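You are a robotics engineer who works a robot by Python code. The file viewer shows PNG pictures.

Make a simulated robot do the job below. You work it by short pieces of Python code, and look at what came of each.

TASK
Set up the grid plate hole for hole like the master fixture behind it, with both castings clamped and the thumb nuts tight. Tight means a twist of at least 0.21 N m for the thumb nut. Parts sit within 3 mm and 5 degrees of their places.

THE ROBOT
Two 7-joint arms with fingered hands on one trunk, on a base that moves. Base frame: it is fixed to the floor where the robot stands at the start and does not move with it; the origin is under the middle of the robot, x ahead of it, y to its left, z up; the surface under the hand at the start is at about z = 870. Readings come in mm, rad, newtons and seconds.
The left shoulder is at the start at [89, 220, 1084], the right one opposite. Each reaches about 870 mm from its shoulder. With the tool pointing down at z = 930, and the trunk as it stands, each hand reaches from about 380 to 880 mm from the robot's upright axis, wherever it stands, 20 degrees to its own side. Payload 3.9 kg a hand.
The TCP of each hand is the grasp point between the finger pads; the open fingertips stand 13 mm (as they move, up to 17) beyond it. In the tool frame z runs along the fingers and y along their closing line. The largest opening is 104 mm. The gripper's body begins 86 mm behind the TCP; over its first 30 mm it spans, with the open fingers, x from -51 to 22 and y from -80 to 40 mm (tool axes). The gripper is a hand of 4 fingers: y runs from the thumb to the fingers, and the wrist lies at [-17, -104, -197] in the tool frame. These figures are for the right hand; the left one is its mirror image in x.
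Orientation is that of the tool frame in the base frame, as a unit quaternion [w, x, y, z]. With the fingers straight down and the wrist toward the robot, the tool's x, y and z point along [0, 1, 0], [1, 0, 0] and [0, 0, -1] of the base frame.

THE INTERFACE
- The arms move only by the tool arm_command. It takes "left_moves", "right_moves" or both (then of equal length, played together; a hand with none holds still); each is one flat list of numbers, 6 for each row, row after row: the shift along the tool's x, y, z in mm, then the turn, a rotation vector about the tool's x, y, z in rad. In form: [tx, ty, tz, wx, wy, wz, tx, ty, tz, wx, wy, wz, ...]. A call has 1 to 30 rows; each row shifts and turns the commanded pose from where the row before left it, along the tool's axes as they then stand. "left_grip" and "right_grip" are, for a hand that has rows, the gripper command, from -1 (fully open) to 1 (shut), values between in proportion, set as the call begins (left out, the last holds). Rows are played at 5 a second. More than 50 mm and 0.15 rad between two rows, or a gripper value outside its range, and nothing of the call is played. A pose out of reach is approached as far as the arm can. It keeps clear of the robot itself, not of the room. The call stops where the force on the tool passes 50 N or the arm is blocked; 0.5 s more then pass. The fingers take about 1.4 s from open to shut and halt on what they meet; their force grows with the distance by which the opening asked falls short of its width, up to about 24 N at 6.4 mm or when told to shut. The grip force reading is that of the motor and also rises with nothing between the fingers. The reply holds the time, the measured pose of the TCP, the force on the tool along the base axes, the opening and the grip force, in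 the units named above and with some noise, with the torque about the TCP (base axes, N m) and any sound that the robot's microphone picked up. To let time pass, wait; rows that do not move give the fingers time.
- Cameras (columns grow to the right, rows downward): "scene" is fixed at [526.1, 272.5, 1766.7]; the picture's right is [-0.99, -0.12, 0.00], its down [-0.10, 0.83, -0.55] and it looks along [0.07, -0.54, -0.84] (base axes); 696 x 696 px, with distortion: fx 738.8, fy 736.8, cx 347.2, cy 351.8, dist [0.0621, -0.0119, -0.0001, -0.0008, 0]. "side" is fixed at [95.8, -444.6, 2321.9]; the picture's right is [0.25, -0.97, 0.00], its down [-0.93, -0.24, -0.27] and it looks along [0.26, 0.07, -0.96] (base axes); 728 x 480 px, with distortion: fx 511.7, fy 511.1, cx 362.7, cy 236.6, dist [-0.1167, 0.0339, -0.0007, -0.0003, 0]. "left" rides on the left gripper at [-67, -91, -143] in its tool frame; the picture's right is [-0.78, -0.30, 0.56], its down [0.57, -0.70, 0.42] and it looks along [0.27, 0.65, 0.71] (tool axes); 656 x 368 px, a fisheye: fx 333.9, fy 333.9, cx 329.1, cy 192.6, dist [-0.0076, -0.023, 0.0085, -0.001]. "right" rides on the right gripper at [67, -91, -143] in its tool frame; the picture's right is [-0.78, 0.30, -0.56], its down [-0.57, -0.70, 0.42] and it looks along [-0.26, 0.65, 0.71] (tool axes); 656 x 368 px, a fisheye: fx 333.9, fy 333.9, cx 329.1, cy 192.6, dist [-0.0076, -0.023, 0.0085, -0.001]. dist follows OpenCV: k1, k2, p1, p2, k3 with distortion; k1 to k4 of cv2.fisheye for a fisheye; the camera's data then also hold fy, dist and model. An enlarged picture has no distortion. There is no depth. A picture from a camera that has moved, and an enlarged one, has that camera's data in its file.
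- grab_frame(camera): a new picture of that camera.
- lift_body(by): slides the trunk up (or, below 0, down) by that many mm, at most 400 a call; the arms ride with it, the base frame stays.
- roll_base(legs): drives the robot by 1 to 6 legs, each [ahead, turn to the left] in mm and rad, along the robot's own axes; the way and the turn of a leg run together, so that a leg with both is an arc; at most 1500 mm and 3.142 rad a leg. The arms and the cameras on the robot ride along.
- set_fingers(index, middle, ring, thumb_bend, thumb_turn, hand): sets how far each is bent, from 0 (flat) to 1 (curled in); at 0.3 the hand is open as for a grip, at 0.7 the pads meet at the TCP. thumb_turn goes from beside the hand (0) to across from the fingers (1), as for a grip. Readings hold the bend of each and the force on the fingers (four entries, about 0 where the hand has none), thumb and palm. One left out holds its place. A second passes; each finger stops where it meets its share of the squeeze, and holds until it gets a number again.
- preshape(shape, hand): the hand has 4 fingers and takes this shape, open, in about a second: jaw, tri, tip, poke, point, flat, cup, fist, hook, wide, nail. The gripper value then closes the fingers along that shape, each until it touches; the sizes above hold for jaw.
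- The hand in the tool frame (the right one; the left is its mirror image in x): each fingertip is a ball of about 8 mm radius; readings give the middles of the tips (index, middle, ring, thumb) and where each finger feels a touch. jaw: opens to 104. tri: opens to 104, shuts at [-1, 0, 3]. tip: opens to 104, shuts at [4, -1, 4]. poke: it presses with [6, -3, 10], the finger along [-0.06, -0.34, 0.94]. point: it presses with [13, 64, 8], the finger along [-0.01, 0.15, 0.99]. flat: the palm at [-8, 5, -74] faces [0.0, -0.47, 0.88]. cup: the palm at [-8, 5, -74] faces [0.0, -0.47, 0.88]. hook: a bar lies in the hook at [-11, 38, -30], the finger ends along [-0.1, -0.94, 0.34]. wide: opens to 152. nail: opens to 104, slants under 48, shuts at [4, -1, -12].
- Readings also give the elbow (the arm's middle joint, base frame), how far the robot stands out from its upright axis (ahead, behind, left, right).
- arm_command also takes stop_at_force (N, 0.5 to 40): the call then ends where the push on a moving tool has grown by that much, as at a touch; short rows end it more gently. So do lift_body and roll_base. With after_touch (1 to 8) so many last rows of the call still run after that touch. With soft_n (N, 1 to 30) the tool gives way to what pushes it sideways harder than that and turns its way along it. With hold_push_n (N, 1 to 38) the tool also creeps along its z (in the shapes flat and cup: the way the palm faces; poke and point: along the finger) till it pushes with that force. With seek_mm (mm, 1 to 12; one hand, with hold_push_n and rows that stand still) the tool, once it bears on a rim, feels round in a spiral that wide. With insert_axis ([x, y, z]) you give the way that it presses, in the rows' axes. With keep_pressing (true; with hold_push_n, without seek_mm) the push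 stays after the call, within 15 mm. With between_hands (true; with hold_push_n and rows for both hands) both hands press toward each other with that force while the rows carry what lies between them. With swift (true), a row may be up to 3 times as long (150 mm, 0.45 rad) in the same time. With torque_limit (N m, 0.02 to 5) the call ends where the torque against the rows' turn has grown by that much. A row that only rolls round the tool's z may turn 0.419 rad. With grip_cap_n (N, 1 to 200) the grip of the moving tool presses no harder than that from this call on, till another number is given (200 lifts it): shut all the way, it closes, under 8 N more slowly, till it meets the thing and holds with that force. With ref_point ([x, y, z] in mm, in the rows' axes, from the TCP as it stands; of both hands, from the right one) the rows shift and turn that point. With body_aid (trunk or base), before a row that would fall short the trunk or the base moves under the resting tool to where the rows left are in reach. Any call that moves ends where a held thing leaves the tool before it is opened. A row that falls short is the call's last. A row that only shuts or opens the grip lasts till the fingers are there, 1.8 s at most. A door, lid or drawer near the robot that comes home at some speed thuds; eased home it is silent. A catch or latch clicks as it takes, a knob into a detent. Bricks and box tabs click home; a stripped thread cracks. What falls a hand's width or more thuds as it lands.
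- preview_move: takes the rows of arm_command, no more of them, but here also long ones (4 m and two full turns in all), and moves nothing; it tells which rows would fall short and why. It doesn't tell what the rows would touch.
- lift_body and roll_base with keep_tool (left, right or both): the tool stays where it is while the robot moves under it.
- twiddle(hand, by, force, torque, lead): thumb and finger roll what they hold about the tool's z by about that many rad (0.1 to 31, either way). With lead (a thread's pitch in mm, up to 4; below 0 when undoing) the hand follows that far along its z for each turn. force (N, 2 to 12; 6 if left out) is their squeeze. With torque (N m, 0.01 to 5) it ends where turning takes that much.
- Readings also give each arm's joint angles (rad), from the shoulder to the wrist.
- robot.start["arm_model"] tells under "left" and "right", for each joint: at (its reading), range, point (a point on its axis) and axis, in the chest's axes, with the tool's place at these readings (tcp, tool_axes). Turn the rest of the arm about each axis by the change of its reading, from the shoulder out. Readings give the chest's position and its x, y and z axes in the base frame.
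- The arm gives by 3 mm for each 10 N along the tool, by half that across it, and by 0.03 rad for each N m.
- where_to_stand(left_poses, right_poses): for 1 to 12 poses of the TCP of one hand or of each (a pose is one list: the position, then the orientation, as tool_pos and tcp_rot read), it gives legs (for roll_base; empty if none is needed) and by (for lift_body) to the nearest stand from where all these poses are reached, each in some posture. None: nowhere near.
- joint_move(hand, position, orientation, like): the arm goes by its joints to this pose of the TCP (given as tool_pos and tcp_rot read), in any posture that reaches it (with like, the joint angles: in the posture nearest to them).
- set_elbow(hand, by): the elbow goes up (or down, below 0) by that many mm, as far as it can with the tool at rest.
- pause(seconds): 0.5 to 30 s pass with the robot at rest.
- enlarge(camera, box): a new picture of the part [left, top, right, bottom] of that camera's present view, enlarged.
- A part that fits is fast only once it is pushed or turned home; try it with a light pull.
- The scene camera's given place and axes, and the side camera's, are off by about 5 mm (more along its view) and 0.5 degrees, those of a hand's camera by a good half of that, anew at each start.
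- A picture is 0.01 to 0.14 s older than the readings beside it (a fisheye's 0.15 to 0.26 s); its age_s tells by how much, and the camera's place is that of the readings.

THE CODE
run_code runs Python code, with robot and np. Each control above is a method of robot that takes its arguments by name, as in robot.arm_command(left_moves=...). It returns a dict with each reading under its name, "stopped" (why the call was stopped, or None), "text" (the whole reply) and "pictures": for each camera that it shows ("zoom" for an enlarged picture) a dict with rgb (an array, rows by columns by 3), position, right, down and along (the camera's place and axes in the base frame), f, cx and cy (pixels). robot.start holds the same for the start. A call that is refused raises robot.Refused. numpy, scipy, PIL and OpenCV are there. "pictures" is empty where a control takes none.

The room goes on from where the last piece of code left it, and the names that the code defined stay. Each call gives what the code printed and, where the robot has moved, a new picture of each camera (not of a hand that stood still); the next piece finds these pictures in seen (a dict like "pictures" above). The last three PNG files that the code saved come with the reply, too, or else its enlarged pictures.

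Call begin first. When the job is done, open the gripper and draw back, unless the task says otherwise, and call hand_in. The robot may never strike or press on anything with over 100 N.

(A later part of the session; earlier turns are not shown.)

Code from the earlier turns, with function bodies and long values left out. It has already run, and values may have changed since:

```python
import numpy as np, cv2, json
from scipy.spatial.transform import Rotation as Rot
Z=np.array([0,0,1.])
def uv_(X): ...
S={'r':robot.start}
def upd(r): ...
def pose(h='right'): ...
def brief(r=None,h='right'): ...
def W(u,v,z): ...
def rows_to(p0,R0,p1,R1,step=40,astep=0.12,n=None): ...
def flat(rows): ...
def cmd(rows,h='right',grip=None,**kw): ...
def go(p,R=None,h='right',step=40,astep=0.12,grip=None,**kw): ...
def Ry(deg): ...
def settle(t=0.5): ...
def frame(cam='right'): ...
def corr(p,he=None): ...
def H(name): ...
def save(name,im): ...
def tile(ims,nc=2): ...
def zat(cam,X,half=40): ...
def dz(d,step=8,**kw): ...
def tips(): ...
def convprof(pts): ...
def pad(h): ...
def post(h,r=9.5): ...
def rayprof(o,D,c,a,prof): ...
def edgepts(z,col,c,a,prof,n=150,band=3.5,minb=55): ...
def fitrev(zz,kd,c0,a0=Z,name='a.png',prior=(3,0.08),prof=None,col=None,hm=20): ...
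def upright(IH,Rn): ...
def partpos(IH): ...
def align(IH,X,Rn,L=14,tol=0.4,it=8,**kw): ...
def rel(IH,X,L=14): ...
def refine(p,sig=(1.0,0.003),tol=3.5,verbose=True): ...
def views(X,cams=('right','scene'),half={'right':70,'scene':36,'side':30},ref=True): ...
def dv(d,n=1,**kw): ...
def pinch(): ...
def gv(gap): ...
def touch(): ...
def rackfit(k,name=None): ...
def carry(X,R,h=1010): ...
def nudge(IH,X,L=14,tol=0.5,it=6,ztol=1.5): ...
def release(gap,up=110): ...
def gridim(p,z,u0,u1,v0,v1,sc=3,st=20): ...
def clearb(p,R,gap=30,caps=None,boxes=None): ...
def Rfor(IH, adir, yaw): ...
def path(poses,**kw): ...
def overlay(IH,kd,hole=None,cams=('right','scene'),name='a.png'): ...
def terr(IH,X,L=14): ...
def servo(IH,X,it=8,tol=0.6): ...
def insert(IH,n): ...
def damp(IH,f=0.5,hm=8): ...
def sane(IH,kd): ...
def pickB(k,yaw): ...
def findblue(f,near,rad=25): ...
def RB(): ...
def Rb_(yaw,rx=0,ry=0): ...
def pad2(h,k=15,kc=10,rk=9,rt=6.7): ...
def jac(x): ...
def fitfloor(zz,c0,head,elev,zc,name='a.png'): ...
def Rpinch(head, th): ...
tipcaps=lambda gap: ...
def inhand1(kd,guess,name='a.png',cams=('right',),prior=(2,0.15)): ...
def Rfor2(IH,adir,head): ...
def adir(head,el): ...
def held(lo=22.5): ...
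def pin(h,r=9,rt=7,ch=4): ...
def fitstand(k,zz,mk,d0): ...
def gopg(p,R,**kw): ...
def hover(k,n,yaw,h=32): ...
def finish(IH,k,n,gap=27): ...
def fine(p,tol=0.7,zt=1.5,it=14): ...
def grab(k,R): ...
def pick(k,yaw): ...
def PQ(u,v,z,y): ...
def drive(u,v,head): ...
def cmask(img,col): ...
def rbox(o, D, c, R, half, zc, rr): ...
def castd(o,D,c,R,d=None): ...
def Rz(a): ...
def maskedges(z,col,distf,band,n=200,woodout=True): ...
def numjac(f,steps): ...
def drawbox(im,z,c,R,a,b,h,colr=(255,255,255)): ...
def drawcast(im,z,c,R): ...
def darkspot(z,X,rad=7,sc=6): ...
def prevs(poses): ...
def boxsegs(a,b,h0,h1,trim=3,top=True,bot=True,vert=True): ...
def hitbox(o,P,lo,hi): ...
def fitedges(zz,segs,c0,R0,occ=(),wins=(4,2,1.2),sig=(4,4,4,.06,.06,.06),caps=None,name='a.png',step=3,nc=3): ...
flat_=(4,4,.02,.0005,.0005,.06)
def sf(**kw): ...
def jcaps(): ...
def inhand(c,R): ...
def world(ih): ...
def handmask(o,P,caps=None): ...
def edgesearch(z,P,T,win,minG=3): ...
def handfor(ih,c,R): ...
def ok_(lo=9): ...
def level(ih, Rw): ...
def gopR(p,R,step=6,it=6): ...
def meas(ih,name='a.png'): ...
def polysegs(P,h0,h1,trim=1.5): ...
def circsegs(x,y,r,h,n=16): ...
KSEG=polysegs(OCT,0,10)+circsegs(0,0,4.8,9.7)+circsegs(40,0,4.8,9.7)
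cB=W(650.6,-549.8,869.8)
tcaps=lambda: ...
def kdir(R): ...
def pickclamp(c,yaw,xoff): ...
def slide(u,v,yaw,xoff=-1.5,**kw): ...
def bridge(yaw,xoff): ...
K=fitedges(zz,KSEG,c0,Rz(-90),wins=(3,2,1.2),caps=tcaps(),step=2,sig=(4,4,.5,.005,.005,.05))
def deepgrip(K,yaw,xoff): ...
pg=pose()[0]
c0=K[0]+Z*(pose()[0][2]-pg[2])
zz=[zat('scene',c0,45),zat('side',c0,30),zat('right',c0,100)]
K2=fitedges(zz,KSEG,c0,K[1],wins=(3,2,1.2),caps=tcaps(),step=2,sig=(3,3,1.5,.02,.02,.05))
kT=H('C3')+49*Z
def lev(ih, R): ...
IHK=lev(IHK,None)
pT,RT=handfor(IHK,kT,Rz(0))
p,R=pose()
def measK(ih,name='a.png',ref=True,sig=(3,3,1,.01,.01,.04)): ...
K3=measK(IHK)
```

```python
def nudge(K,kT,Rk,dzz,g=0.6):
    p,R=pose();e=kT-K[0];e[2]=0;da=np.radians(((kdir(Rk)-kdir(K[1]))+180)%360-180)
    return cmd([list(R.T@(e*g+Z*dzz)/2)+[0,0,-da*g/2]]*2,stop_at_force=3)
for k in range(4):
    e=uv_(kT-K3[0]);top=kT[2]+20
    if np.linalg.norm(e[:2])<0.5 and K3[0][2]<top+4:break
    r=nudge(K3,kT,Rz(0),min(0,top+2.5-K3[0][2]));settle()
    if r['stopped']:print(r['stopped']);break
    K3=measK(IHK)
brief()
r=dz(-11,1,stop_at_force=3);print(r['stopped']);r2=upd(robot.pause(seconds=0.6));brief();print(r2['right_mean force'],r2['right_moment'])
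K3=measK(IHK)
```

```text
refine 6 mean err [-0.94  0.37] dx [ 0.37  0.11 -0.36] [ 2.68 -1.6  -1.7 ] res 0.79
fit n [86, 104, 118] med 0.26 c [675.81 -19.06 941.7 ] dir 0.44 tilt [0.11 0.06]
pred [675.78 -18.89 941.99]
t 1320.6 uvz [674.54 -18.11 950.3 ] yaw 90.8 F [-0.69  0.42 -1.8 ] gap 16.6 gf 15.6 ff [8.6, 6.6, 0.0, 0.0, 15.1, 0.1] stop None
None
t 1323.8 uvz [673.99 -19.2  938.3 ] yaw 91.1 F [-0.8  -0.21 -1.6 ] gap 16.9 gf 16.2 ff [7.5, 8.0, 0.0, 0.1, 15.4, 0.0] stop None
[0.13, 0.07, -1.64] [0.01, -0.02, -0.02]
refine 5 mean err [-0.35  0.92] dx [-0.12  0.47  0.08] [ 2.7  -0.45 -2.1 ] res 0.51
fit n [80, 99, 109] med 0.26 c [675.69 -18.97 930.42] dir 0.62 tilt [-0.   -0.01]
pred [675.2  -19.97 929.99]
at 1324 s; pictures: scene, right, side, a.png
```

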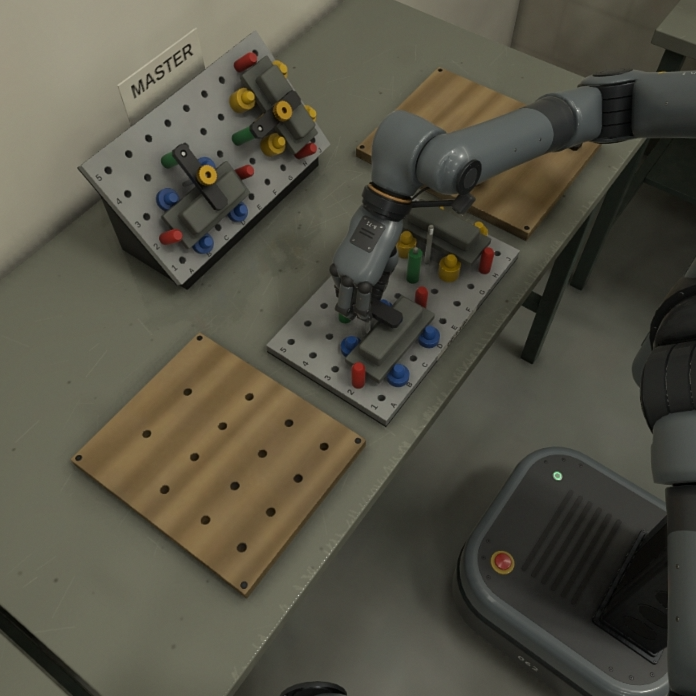

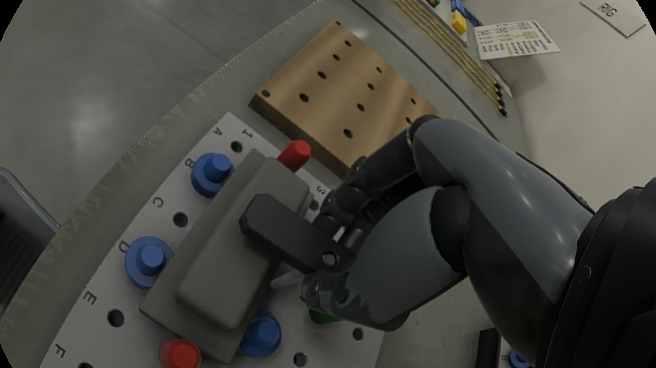

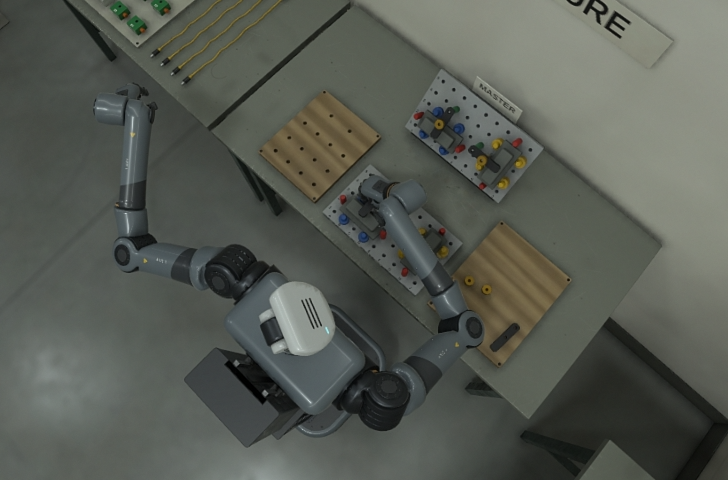

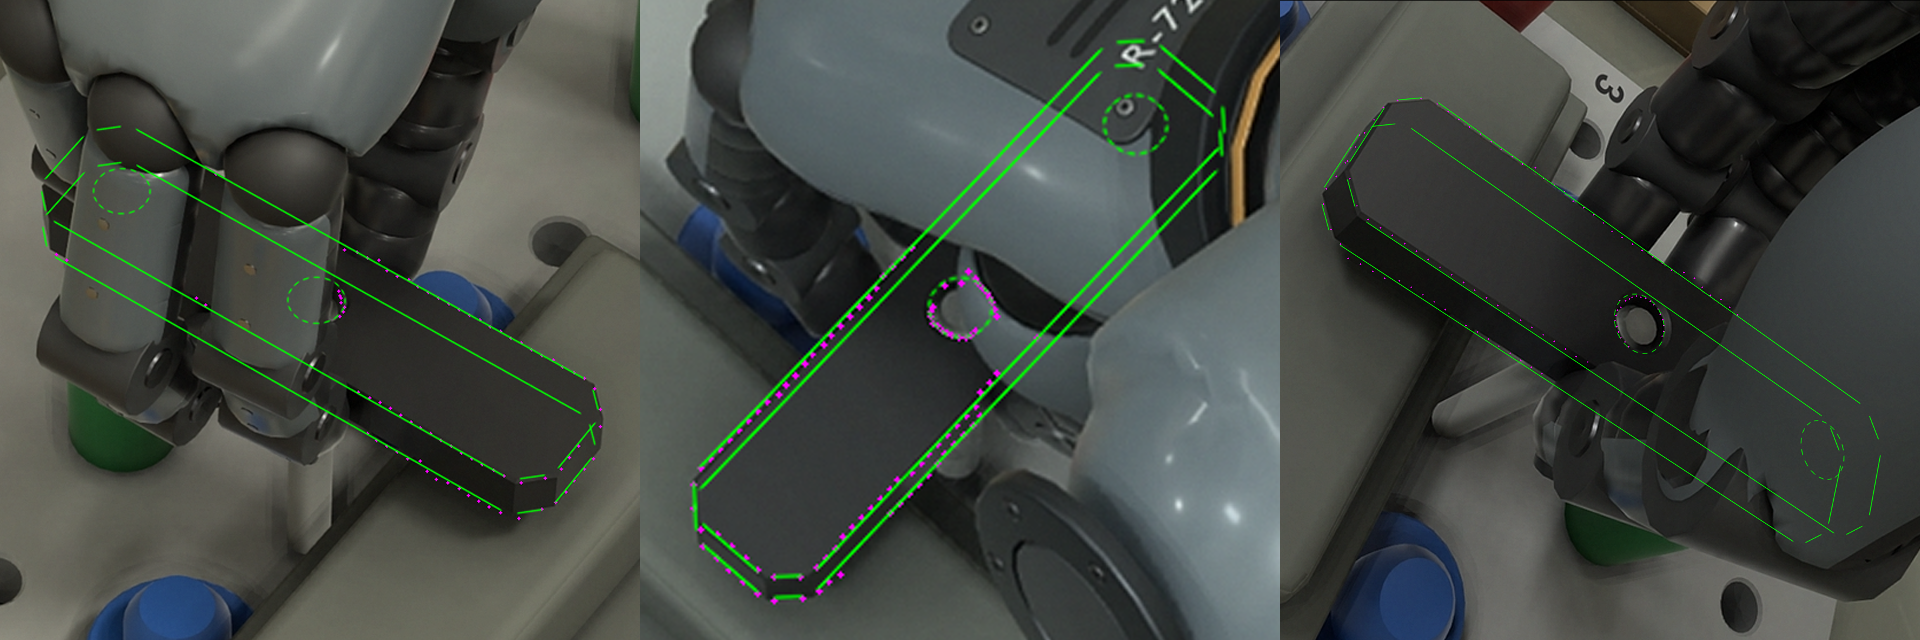

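```python
cmd([[0,0,0,0,0,0.005]])
r=dz(-15,1,stop_at_force=4);print(r['stopped']);r2=upd(robot.pause(seconds=0.6));brief();print(uv_(r2['right_mean force']),uv_(r2['right_moment']));touch()
K3=measK(IHK,sig=(3,3,2,.03,.03,.04))
```

```text
stopped in row 15 (right hand): the force on the tool changed by as much as was asked; the commanded pose now lies on the row's line, as far along as the tool got
t 1328.6 uvz [674.81 -17.16 925.8 ] yaw 90.4 F [ 1.88 -1.36  0.1 ] gap 17.0 gf 16.2 ff [8.5, 7.5, 0.0, 0.0, 15.8, 0.0] stop None
[ 0.29  0.56 -0.32] [0.04 0.01 0.03]
['right_touch: [[8.4, 10.9, 3.7], [-11.2, 11.2, 4.0], -, [-0.4, -13.0, 3.0]]']
refine 5 mean err [0.01 1.69] dx [-0.35  0.76 -1.07] [1.87 0.77 0.06] res 0.87
fit n [87, 105, 109] med 0.19 c [675.73 -18.9  918.47] dir 0.20 tilt [-0.38  0.89]
pred [676.01 -17.92 917.48]
at 1329 s; pictures: scene, right, side, a.png
```

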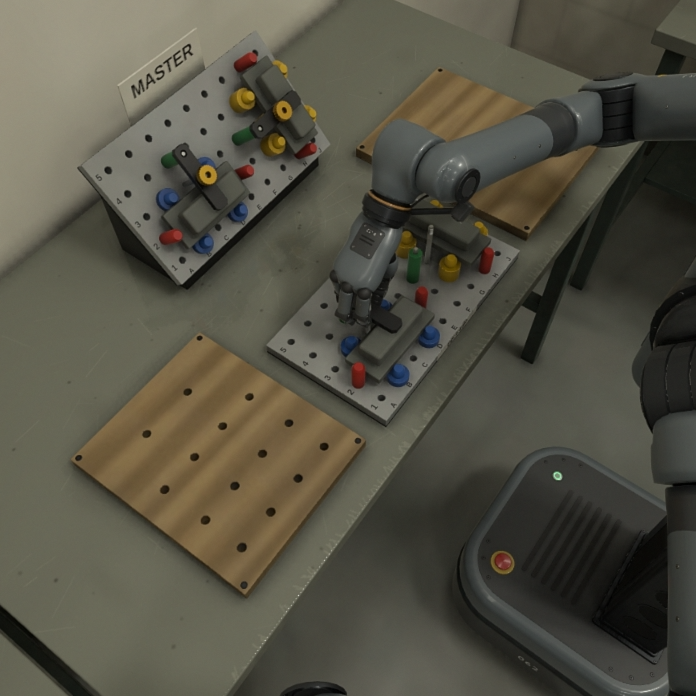

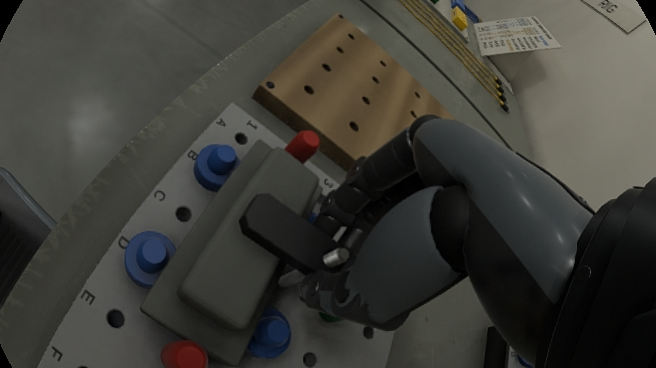

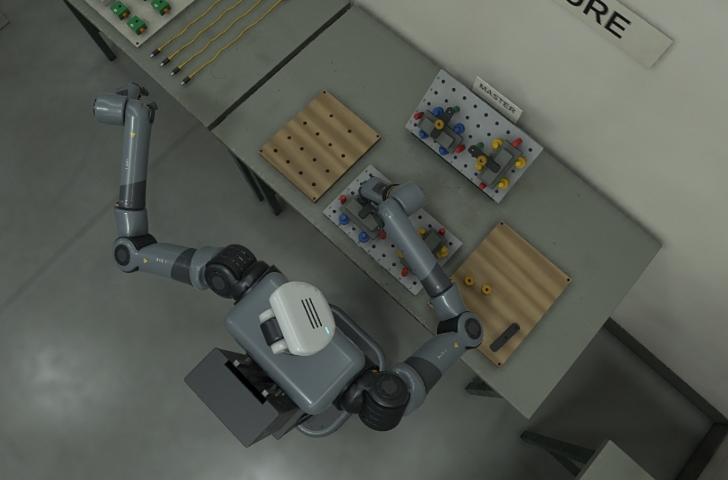

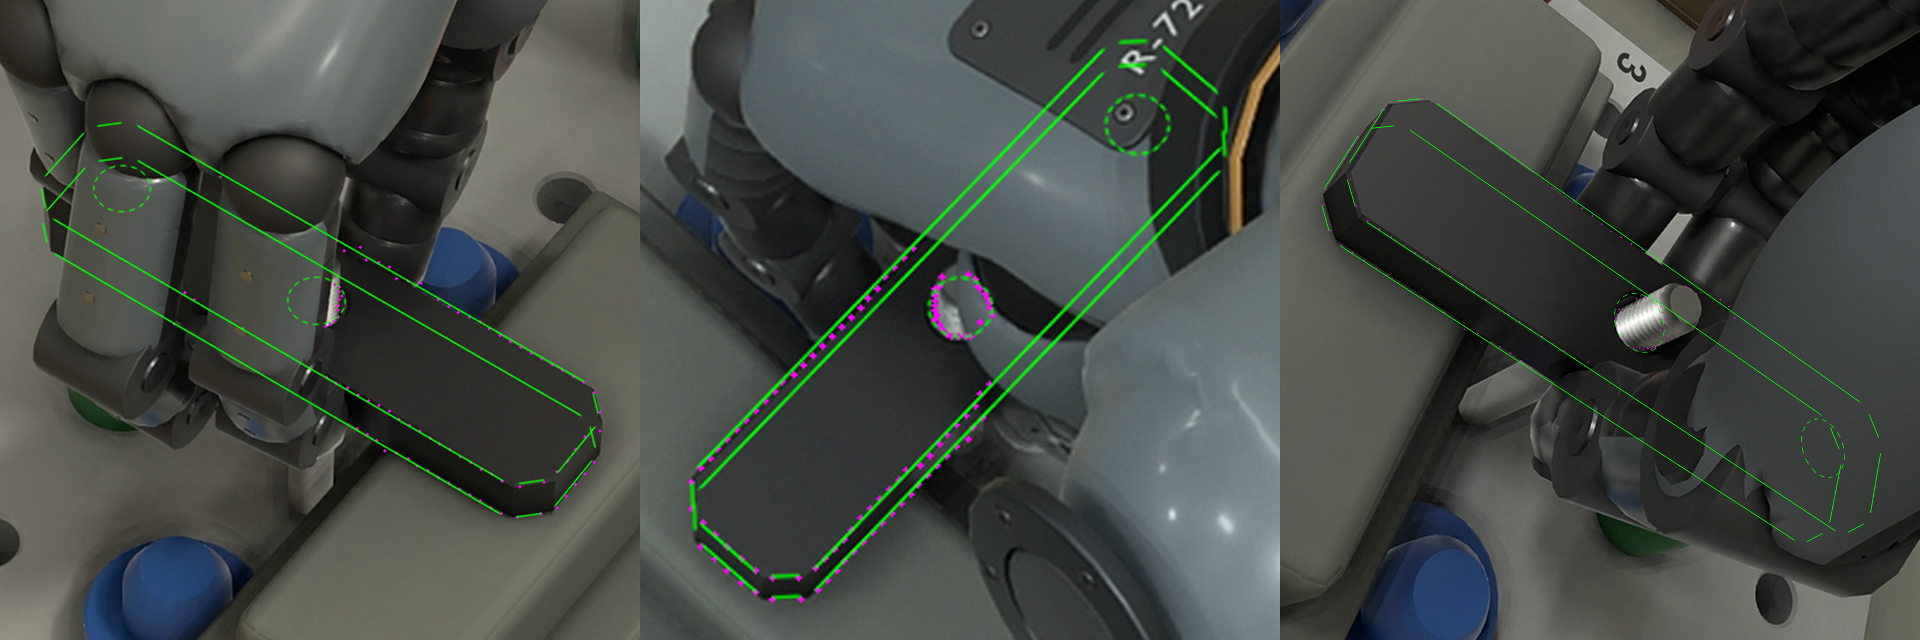

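```python
cmd([[0]*6],grip=gv(32));settle();brief()
r=dz(30,5,stop_at_force=4);print(r['stopped'])
if not r['stopped']:
    dz(60,25)
    P=[(W(720,-300,1020),Ry(20)),(W(700,-480,1000),Ry(-40)),(W(651,-550,960),Ry(-95.9))]
    if prevs(P+[(W(651,-550,883),Ry(-95.9)),(W(790,-525,883),Ry(-95.9)),(W(790,-520,883),Ry(0)),(W(782,-400,883),Ry(0)),(W(769,-304,878),Ry(0))]):
        path(P,grip=gv(36));brief();print(S['r']['right_elbow'],S['r']['right_joint angles'])
zz=[zat('scene',kT,48),zat('side',kT,30)]
KAf=fitedges(zz,KSEG,kT,Rz(0),wins=(2,1.2),step=2,sig=(3,3,2,.03,.03,.04))
```

```text
t 1330.6 uvz [673.59 -18.05 927.1 ] yaw 90.5 F [ 0.01 -0.22  1.3 ] gap 29.7 gf 0.1 ff [0.1, 0.0, 0.0, 0.0, 0.0, 0.0] stop None
None
Traceback (most recent call last):
  File "code132", line 7, in <module>
    if prevs(P+[(W(651,-550,883),Ry(-95.9)),(W(790,-525,883),Ry(-95.9)),(W(790,-520,883),Ry(0)),(W(782,-400,883),Ry(0)),(W(769,-304,878),Ry(0))]):
       ~~~~~^^^^^^^^^^^^^^^^^^^^^^^^^^^^^^^^^^^^^^^^^^^^^^^^^^^^^^^^^^^^^^^^^^^^^^^^^^^^^^^^^^^^^^^^^^^^^^^^^^^^^^^^^^^^^^^^^^^^^^^^^^^^^^^^^^^^^
  File "code96", line 6, in prevs
    t=robot.preview_move(right_moves=flat(rows))['text'];print(len(rows),t.split('\n')[0][:400]);return 'every row' in t
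      ~~~~~~~~~~~~~~~~~~^^^^^^^^^^^^^^^^^^^^^^^^
Refused: moves must be a list of 6 to 180 entries
at 1333 s; pictures: scene, right, side
```

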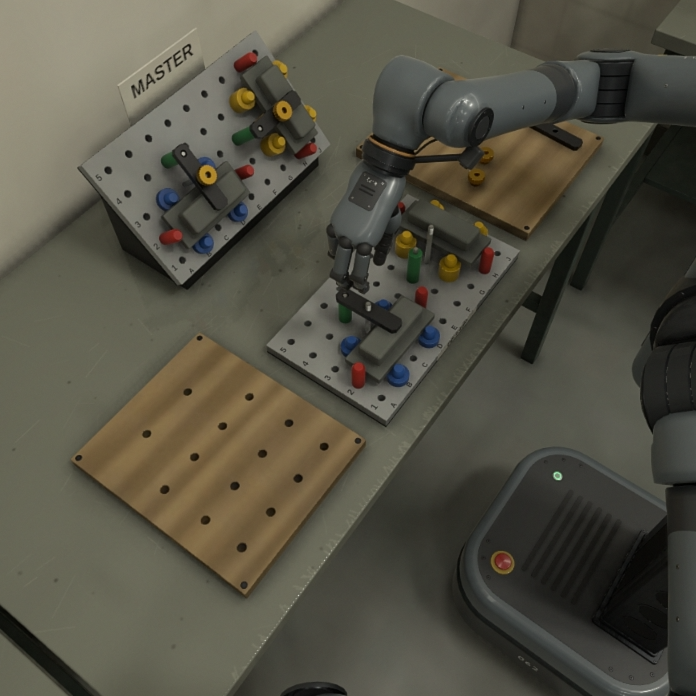

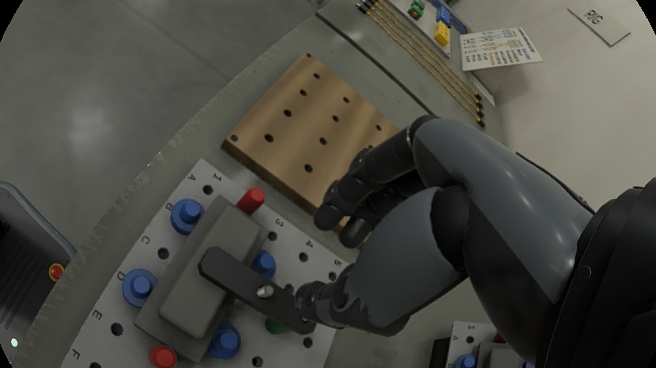

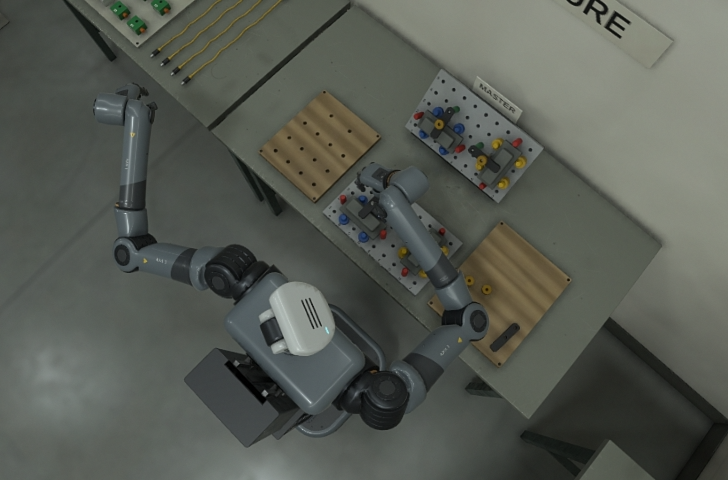

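```python
def prevs(poses):
    p0,R0=pose();rows=[]
    for p,R in poses: rows+=rows_to(p0,R0,p,R,120,0.45);p0,R0=p,R
    t=robot.preview_move(right_moves=flat(rows))['text'];print(len(rows),t.split('\n')[0][:400]);return 'every row' in t
nz=[zat('scene',W(712,-400,880),40),zat('side',W(712,-400,880),24)]
save('b.png',tile([gridim(z,869.8+20,680,745,-450,-345,7,10) for z in nz],2));save('c.png',nz[0]['rgb'])
P=[(W(720,-300,1020),Ry(20)),(W(700,-480,1000),Ry(-40)),(W(651,-550,960),Ry(-95.9))]
if prevs(P+[(W(651,-550,883),Ry(-95.9)),(W(790,-525,883),Ry(-95.9)),(W(790,-520,883),Ry(0)),(W(782,-400,883),Ry(0)),(W(769,-304,878),Ry(0))]):
    path(P,grip=gv(36));brief();print(S['r']['right_elbow'],S['r']['right_joint angles'])
zz=[zat('scene',kT,48),zat('side',kT,30)]
KAf=fitedges(zz,KSEG,kT,Rz(0),wins=(2,1.2),step=2,sig=(3,3,2,.03,.03,.04))
```

```text
19 every row is in reach
t 1339.7 uvz [ 650.5  -549.16  964.9 ] yaw -95.9 F [-0.39 -0.33  0.1 ] gap 32.8 gf 0.1 ff [0.1, 0.0, 0.0, 0.0, 0.0, 0.0] stop None
[12.4, -776.9, 1186.0] [0.696, 1.503, -0.827, 2.323, 1.141, -2.012, 2.602]
fit n [211, 210] med 0.14 c [675.43 -18.79 917.86] dir 0.10 tilt [ 0.39 -0.71]
at 1340 s; pictures: scene, right, side, b.png, c.png, a.png
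```

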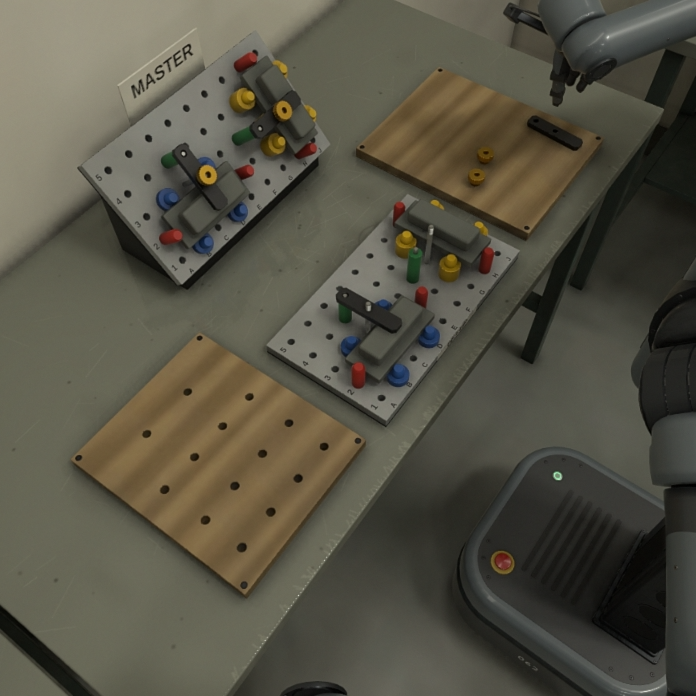

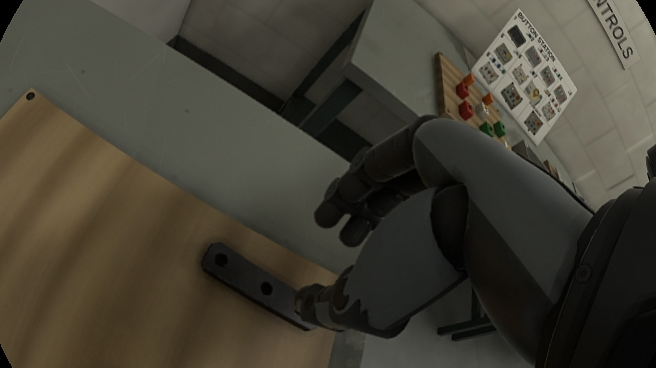

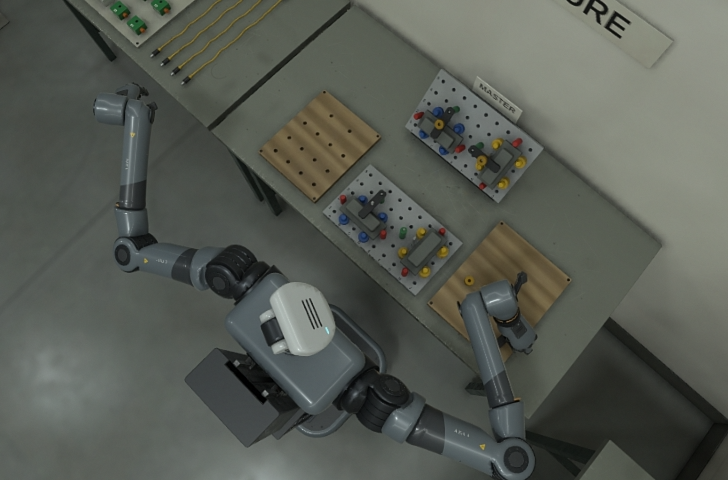

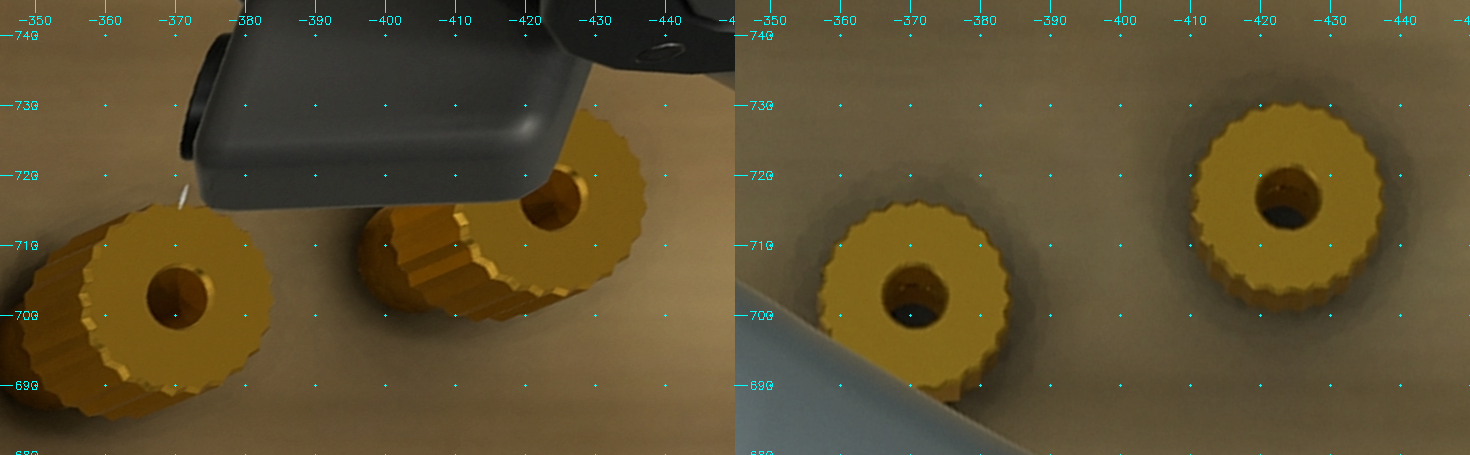

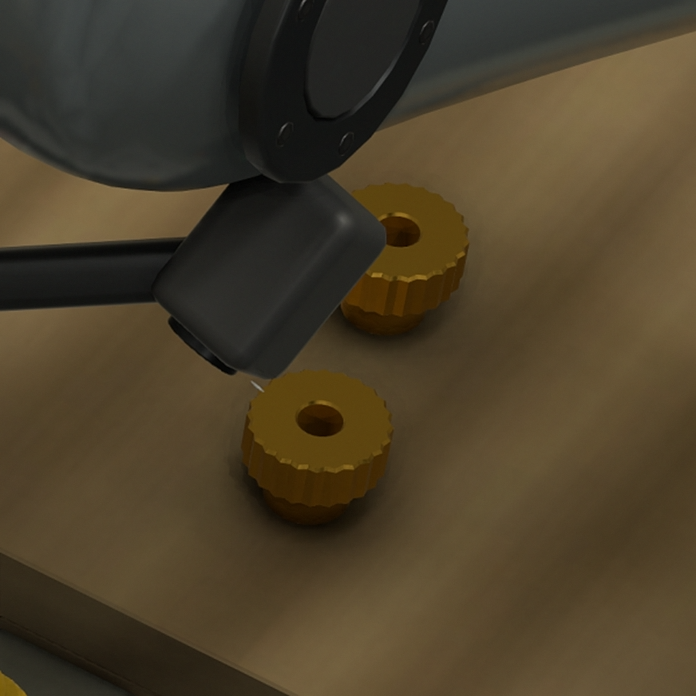

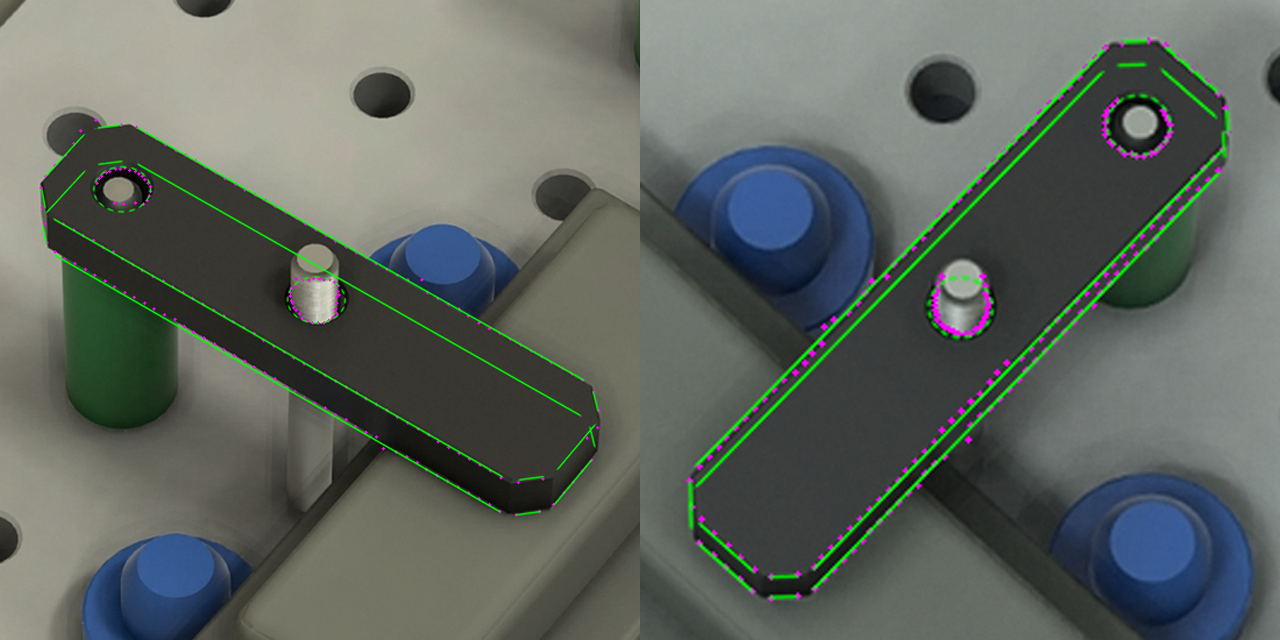

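```python
NUT=[W(702.8,-370.7,869.8),W(716.7,-424.0,869.8)]
cmd([[0]*6],grip=gv(38))
pickclamp(cB,-95.9,0.7);print(S['r']['right_joint angles'],np.degrees(Rot.from_matrix(Ry(-95.9).T@pose()[1]).as_rotvec()))
r=cmd([[0]*6],grip=gv(17),grip_cap_n=8);settle(0.8);brief();tips();touch()
if S['r']['right_grip_force']>5:
    r=slide(720,-535,-90,0.7)
    if not r['stopped']: r=slide(790,-520,-80,0.7)
    if not r['stopped']: r=slide(790,-500,0,0.7)
c0=W(790,-500,869.8)
zz=[zat('scene',c0,45),zat('side',c0,30),zat('right',c0,100)]
K=fitedges(zz,KSEG,c0,Rz(90),wins=(4,2,1.2),caps=tcaps(),step=2,sig=flat_)
```

```text
t 1357.9 uvz [ 650.13 -550.16  886.8 ] yaw -95.8 F [0.39 0.33 0.1 ] gap 35.5 gf 0.0 ff [0.2, 0.0, 0.0, 0.1, 0.0, 0.0] stop None
stopped in row 6 (right hand): the force on the tool changed by as much as was asked; the commanded pose now lies on the row's line, as far along as the tool got [0.22, -0.4, 0.6]
t 1360.3 uvz [ 649.92 -550.39  883.1 ] yaw -95.8 F [0.18 0.1  0.6 ] gap 37.7 gf 0.0 ff [0.1, 0.0, 0.1, 0.1, 0.2, 0.0] stop None
[[9.2, 27.0, 2.3], [-11.4, 27.1, 4.2], [-30.3, -7.1, -53.9], [-1.0, -27.7, 3.3]]
[]
lateral [0.08 0.66]
[0.595, 1.398, -0.949, 2.239, 0.946, -1.911, 2.627] [ 0.04 -0.25 -0.07]
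t 1362.4 uvz [ 649.92 -550.39  883.1 ] yaw -95.8 F [-0.15 -0.77  0.4 ] gap 19.4 gf 8.0 ff [3.1, 2.6, 0.1, 0.0, 5.6, 0.0] stop None
[[8.2, 15.8, 4.3], [-10.7, 16.1, 4.0], [-30.2, -5.2, -63.2], [-0.8, -19.5, 2.8]]
['right_touch: [[8.3, 9.9, 3.6], [-11.1, 10.5, 4.5], -, [0.2, -14.2, 3.1]]']
t 1367.0 uvz [ 717.49 -535.4   883.2 ] yaw -90.4 F [-0.47 -0.6   0.2 ] gap 18.3 gf 7.1 ff [3.9, 2.4, 0.0, 0.0, 6.0, 0.0] stop None
['right_touch: [[7.8, 9.5, 4.1], [-11.4, 10.1, 4.4], -, [0.5, -13.8, 3.7]]']
t 1371.8 uvz [ 790.53 -519.37  883.4 ] yaw -79.9 F [-0.16 -0.54  0.6 ] gap 18.6 gf 6.5 ff [3.5, 2.8, 0.0, 0.1, 6.3, 0.0] stop None
['right_touch: [[8.1, 10.1, 4.3], [-11.6, 9.8, 3.3], -, [-0.3, -13.8, 3.9]]']
t 1382.4 uvz [ 788.53 -500.87  884.1 ] yaw 0.1 F [ 0.11  0.63 -1.8 ] gap 18.0 gf 3.2 ff [2.2, 1.2, 0.0, 0.1, 3.3, 0.1] stop None
['right_touch: [[7.9, 10.0, 5.3], [-11.1, 9.8, 4.6], -, [-1.1, -14.0, 4.4]]']
fit n [171, 100, 150] med 0.26 c [ 787.82 -502.07  869.8 ] dir 88.93 tilt [-0.  0.]
at 1382 s; pictures: scene, right, side, a.png
```

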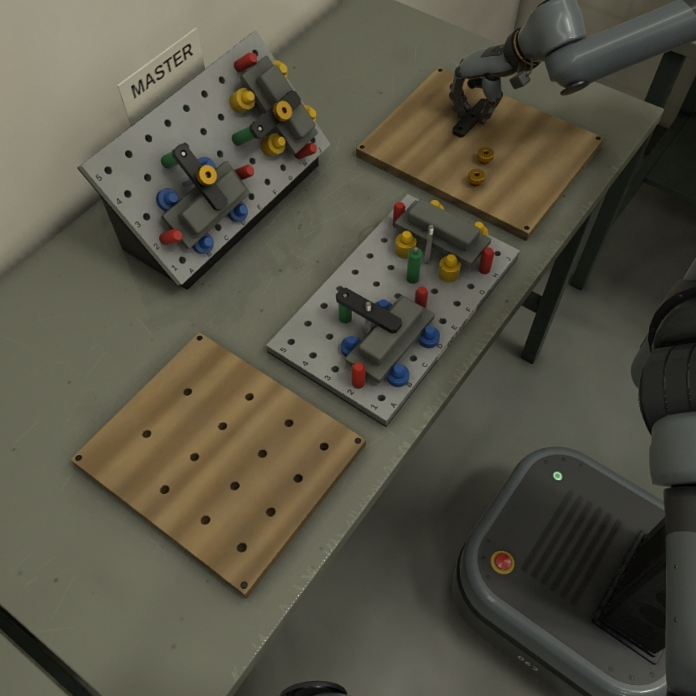

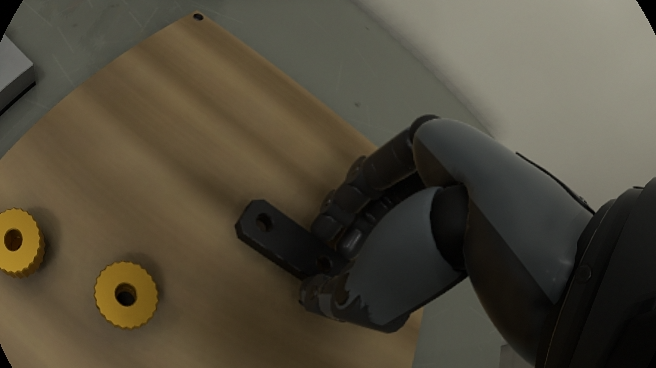

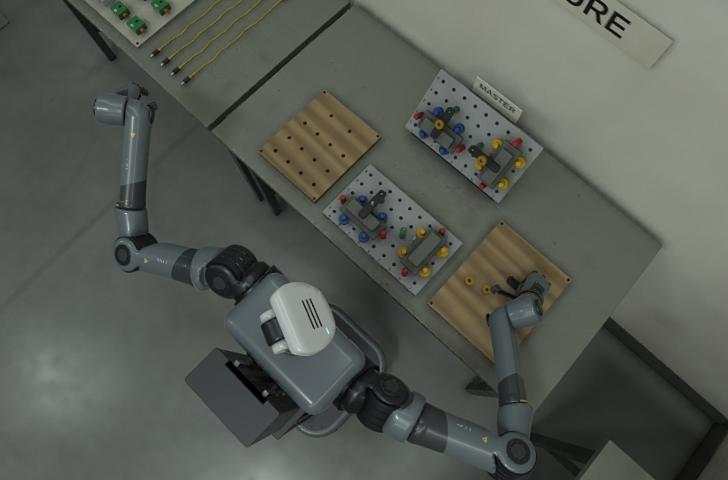

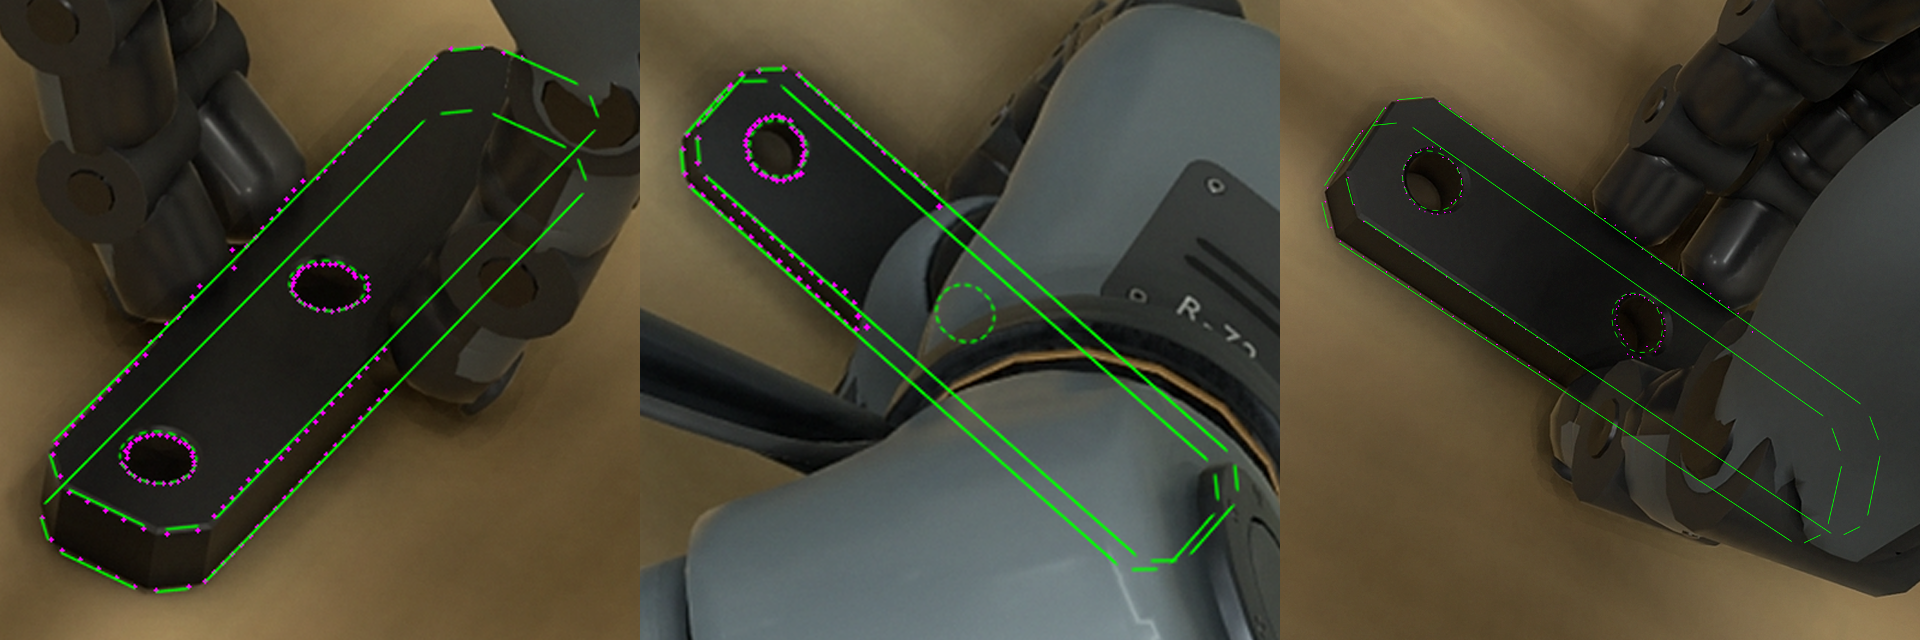

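```python
cmd([[0]*6],grip=gv(36));settle();dz(4,2)
R=Ry(-0.5);T=K[0]-R@np.array([0.7,-0.5,0]);T[2]=887;fine(T,it=6)
r=dz(-8,1,stop_at_force=2.5);settle();brief()
r=cmd([[0]*6],grip=gv(16),grip_cap_n=9);settle(0.8);brief();touch()
zg=pose()[0][2]
def slide(u,v,yaw,xoff=-1.5,**kw):
    R=Ry(yaw);T=W(u,v,0)-R@np.array([xoff,0,0]);T[2]=zg
    r=go(T,R,step=4,astep=0.03,stop_at_force=6);settle();brief();touch();return r
if S['r']['right_grip_force']>5:
    r=slide(784,-400,0.5,0.7)
    if not r['stopped']: r=slide(769,-370,1,0.7)
    if not r['stopped'] and S['r']['right_grip_force']>4: r=bridge(1,0.7)
c0=pose()[0]*[1,1,0]+Z*869.8
zz=[zat('scene',c0,45),zat('side',c0,30),zat('right',c0,100)]
K=fitedges(zz,KSEG,c0,Rz(90),wins=(3,2,1.2),caps=tcaps(),step=2,sig=(4,4,.5,.005,.005,.05))
```

```text
t 1393.4 uvz [ 788.32 -502.58  883.2 ] yaw 0.0 F [-0.42  0.34  1.2 ] gap 35.0 gf 0.2 ff [0.0, 0.0, 0.1, 0.1, 0.6, 0.0] stop None
t 1395.7 uvz [ 788.1  -503.84  882.2 ] yaw 0.2 F [0.04 0.14 0.5 ] gap 21.8 gf 9.2 ff [4.7, 2.4, 0.0, 0.0, 7.4, 0.0] stop None
['right_touch: [[8.0, 10.9, 3.8], [-10.9, 11.2, 3.0], -, [-0.4, -13.4, 2.6]]']
t 1401.7 uvz [ 783.71 -398.47  883.9 ] yaw 0.2 F [-0.34 -0.42  0.9 ] gap 21.4 gf 8.7 ff [4.8, 3.2, 0.0, 0.1, 8.1, 0.0] stop None
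['right_touch: [[8.2, 10.9, 4.6], [-10.5, 11.2, 2.5], -, [-0.1, -12.8, 2.8]]']
t 1404.2 uvz [ 770.79 -372.71  881.4 ] yaw 1.0 F [ 1.52 -1.11  2.9 ] gap 20.2 gf 9.3 ff [6.7, 3.1, 0.0, 0.0, 7.3, 0.0] stop None
['right_touch: [[9.6, 13.2, 7.2], [-10.9, 9.9, 3.1], -, [0.3, -13.6, 3.3]]']
t 1406.7 uvz [ 767.66 -342.53  883.7 ] yaw 0.9 F [-0.81 -2.27  2.3 ] gap 20.4 gf 9.1 ff [7.4, 3.3, 0.1, 0.1, 8.1, 0.0] stop None
['right_touch: [[10.0, 13.0, 8.2], [-10.5, 9.7, 3.3], -, [0.1, -14.4, 3.9]]']
t 1407.7 uvz [ 767.74 -342.48  883.7 ] yaw 0.9 F [-1.35  0.18  1.2 ] gap 20.5 gf 8.8 ff [4.5, 3.3, 0.0, 0.1, 8.1, 0.0] stop None
None
t 1411.3 uvz [ 768.18 -304.43  882.5 ] yaw 0.9 F [ 0.57  0.42 -1.4 ] gap 20.4 gf 9.2 ff [4.2, 2.8, 0.0, 0.1, 6.9, 0.0] stop None
['right_touch: [[8.1, 11.3, 4.3], [-10.6, 9.7, 3.9], -, [0.0, -12.4, 4.2]]']
t 1412.5 uvz [ 766.66 -304.57  883.1 ] yaw 0.9 F [0.42 0.91 1.5 ] gap 19.6 gf 9.0 ff [4.9, 3.4, 0.0, 0.0, 7.3, 0.0] stop None
fit n [144, 83, 147] med 0.32 c [ 766.31 -304.28  869.8 ] dir 91.51 tilt [0.02 0.02]
at 1412 s; pictures: scene, right, side, a.png
```

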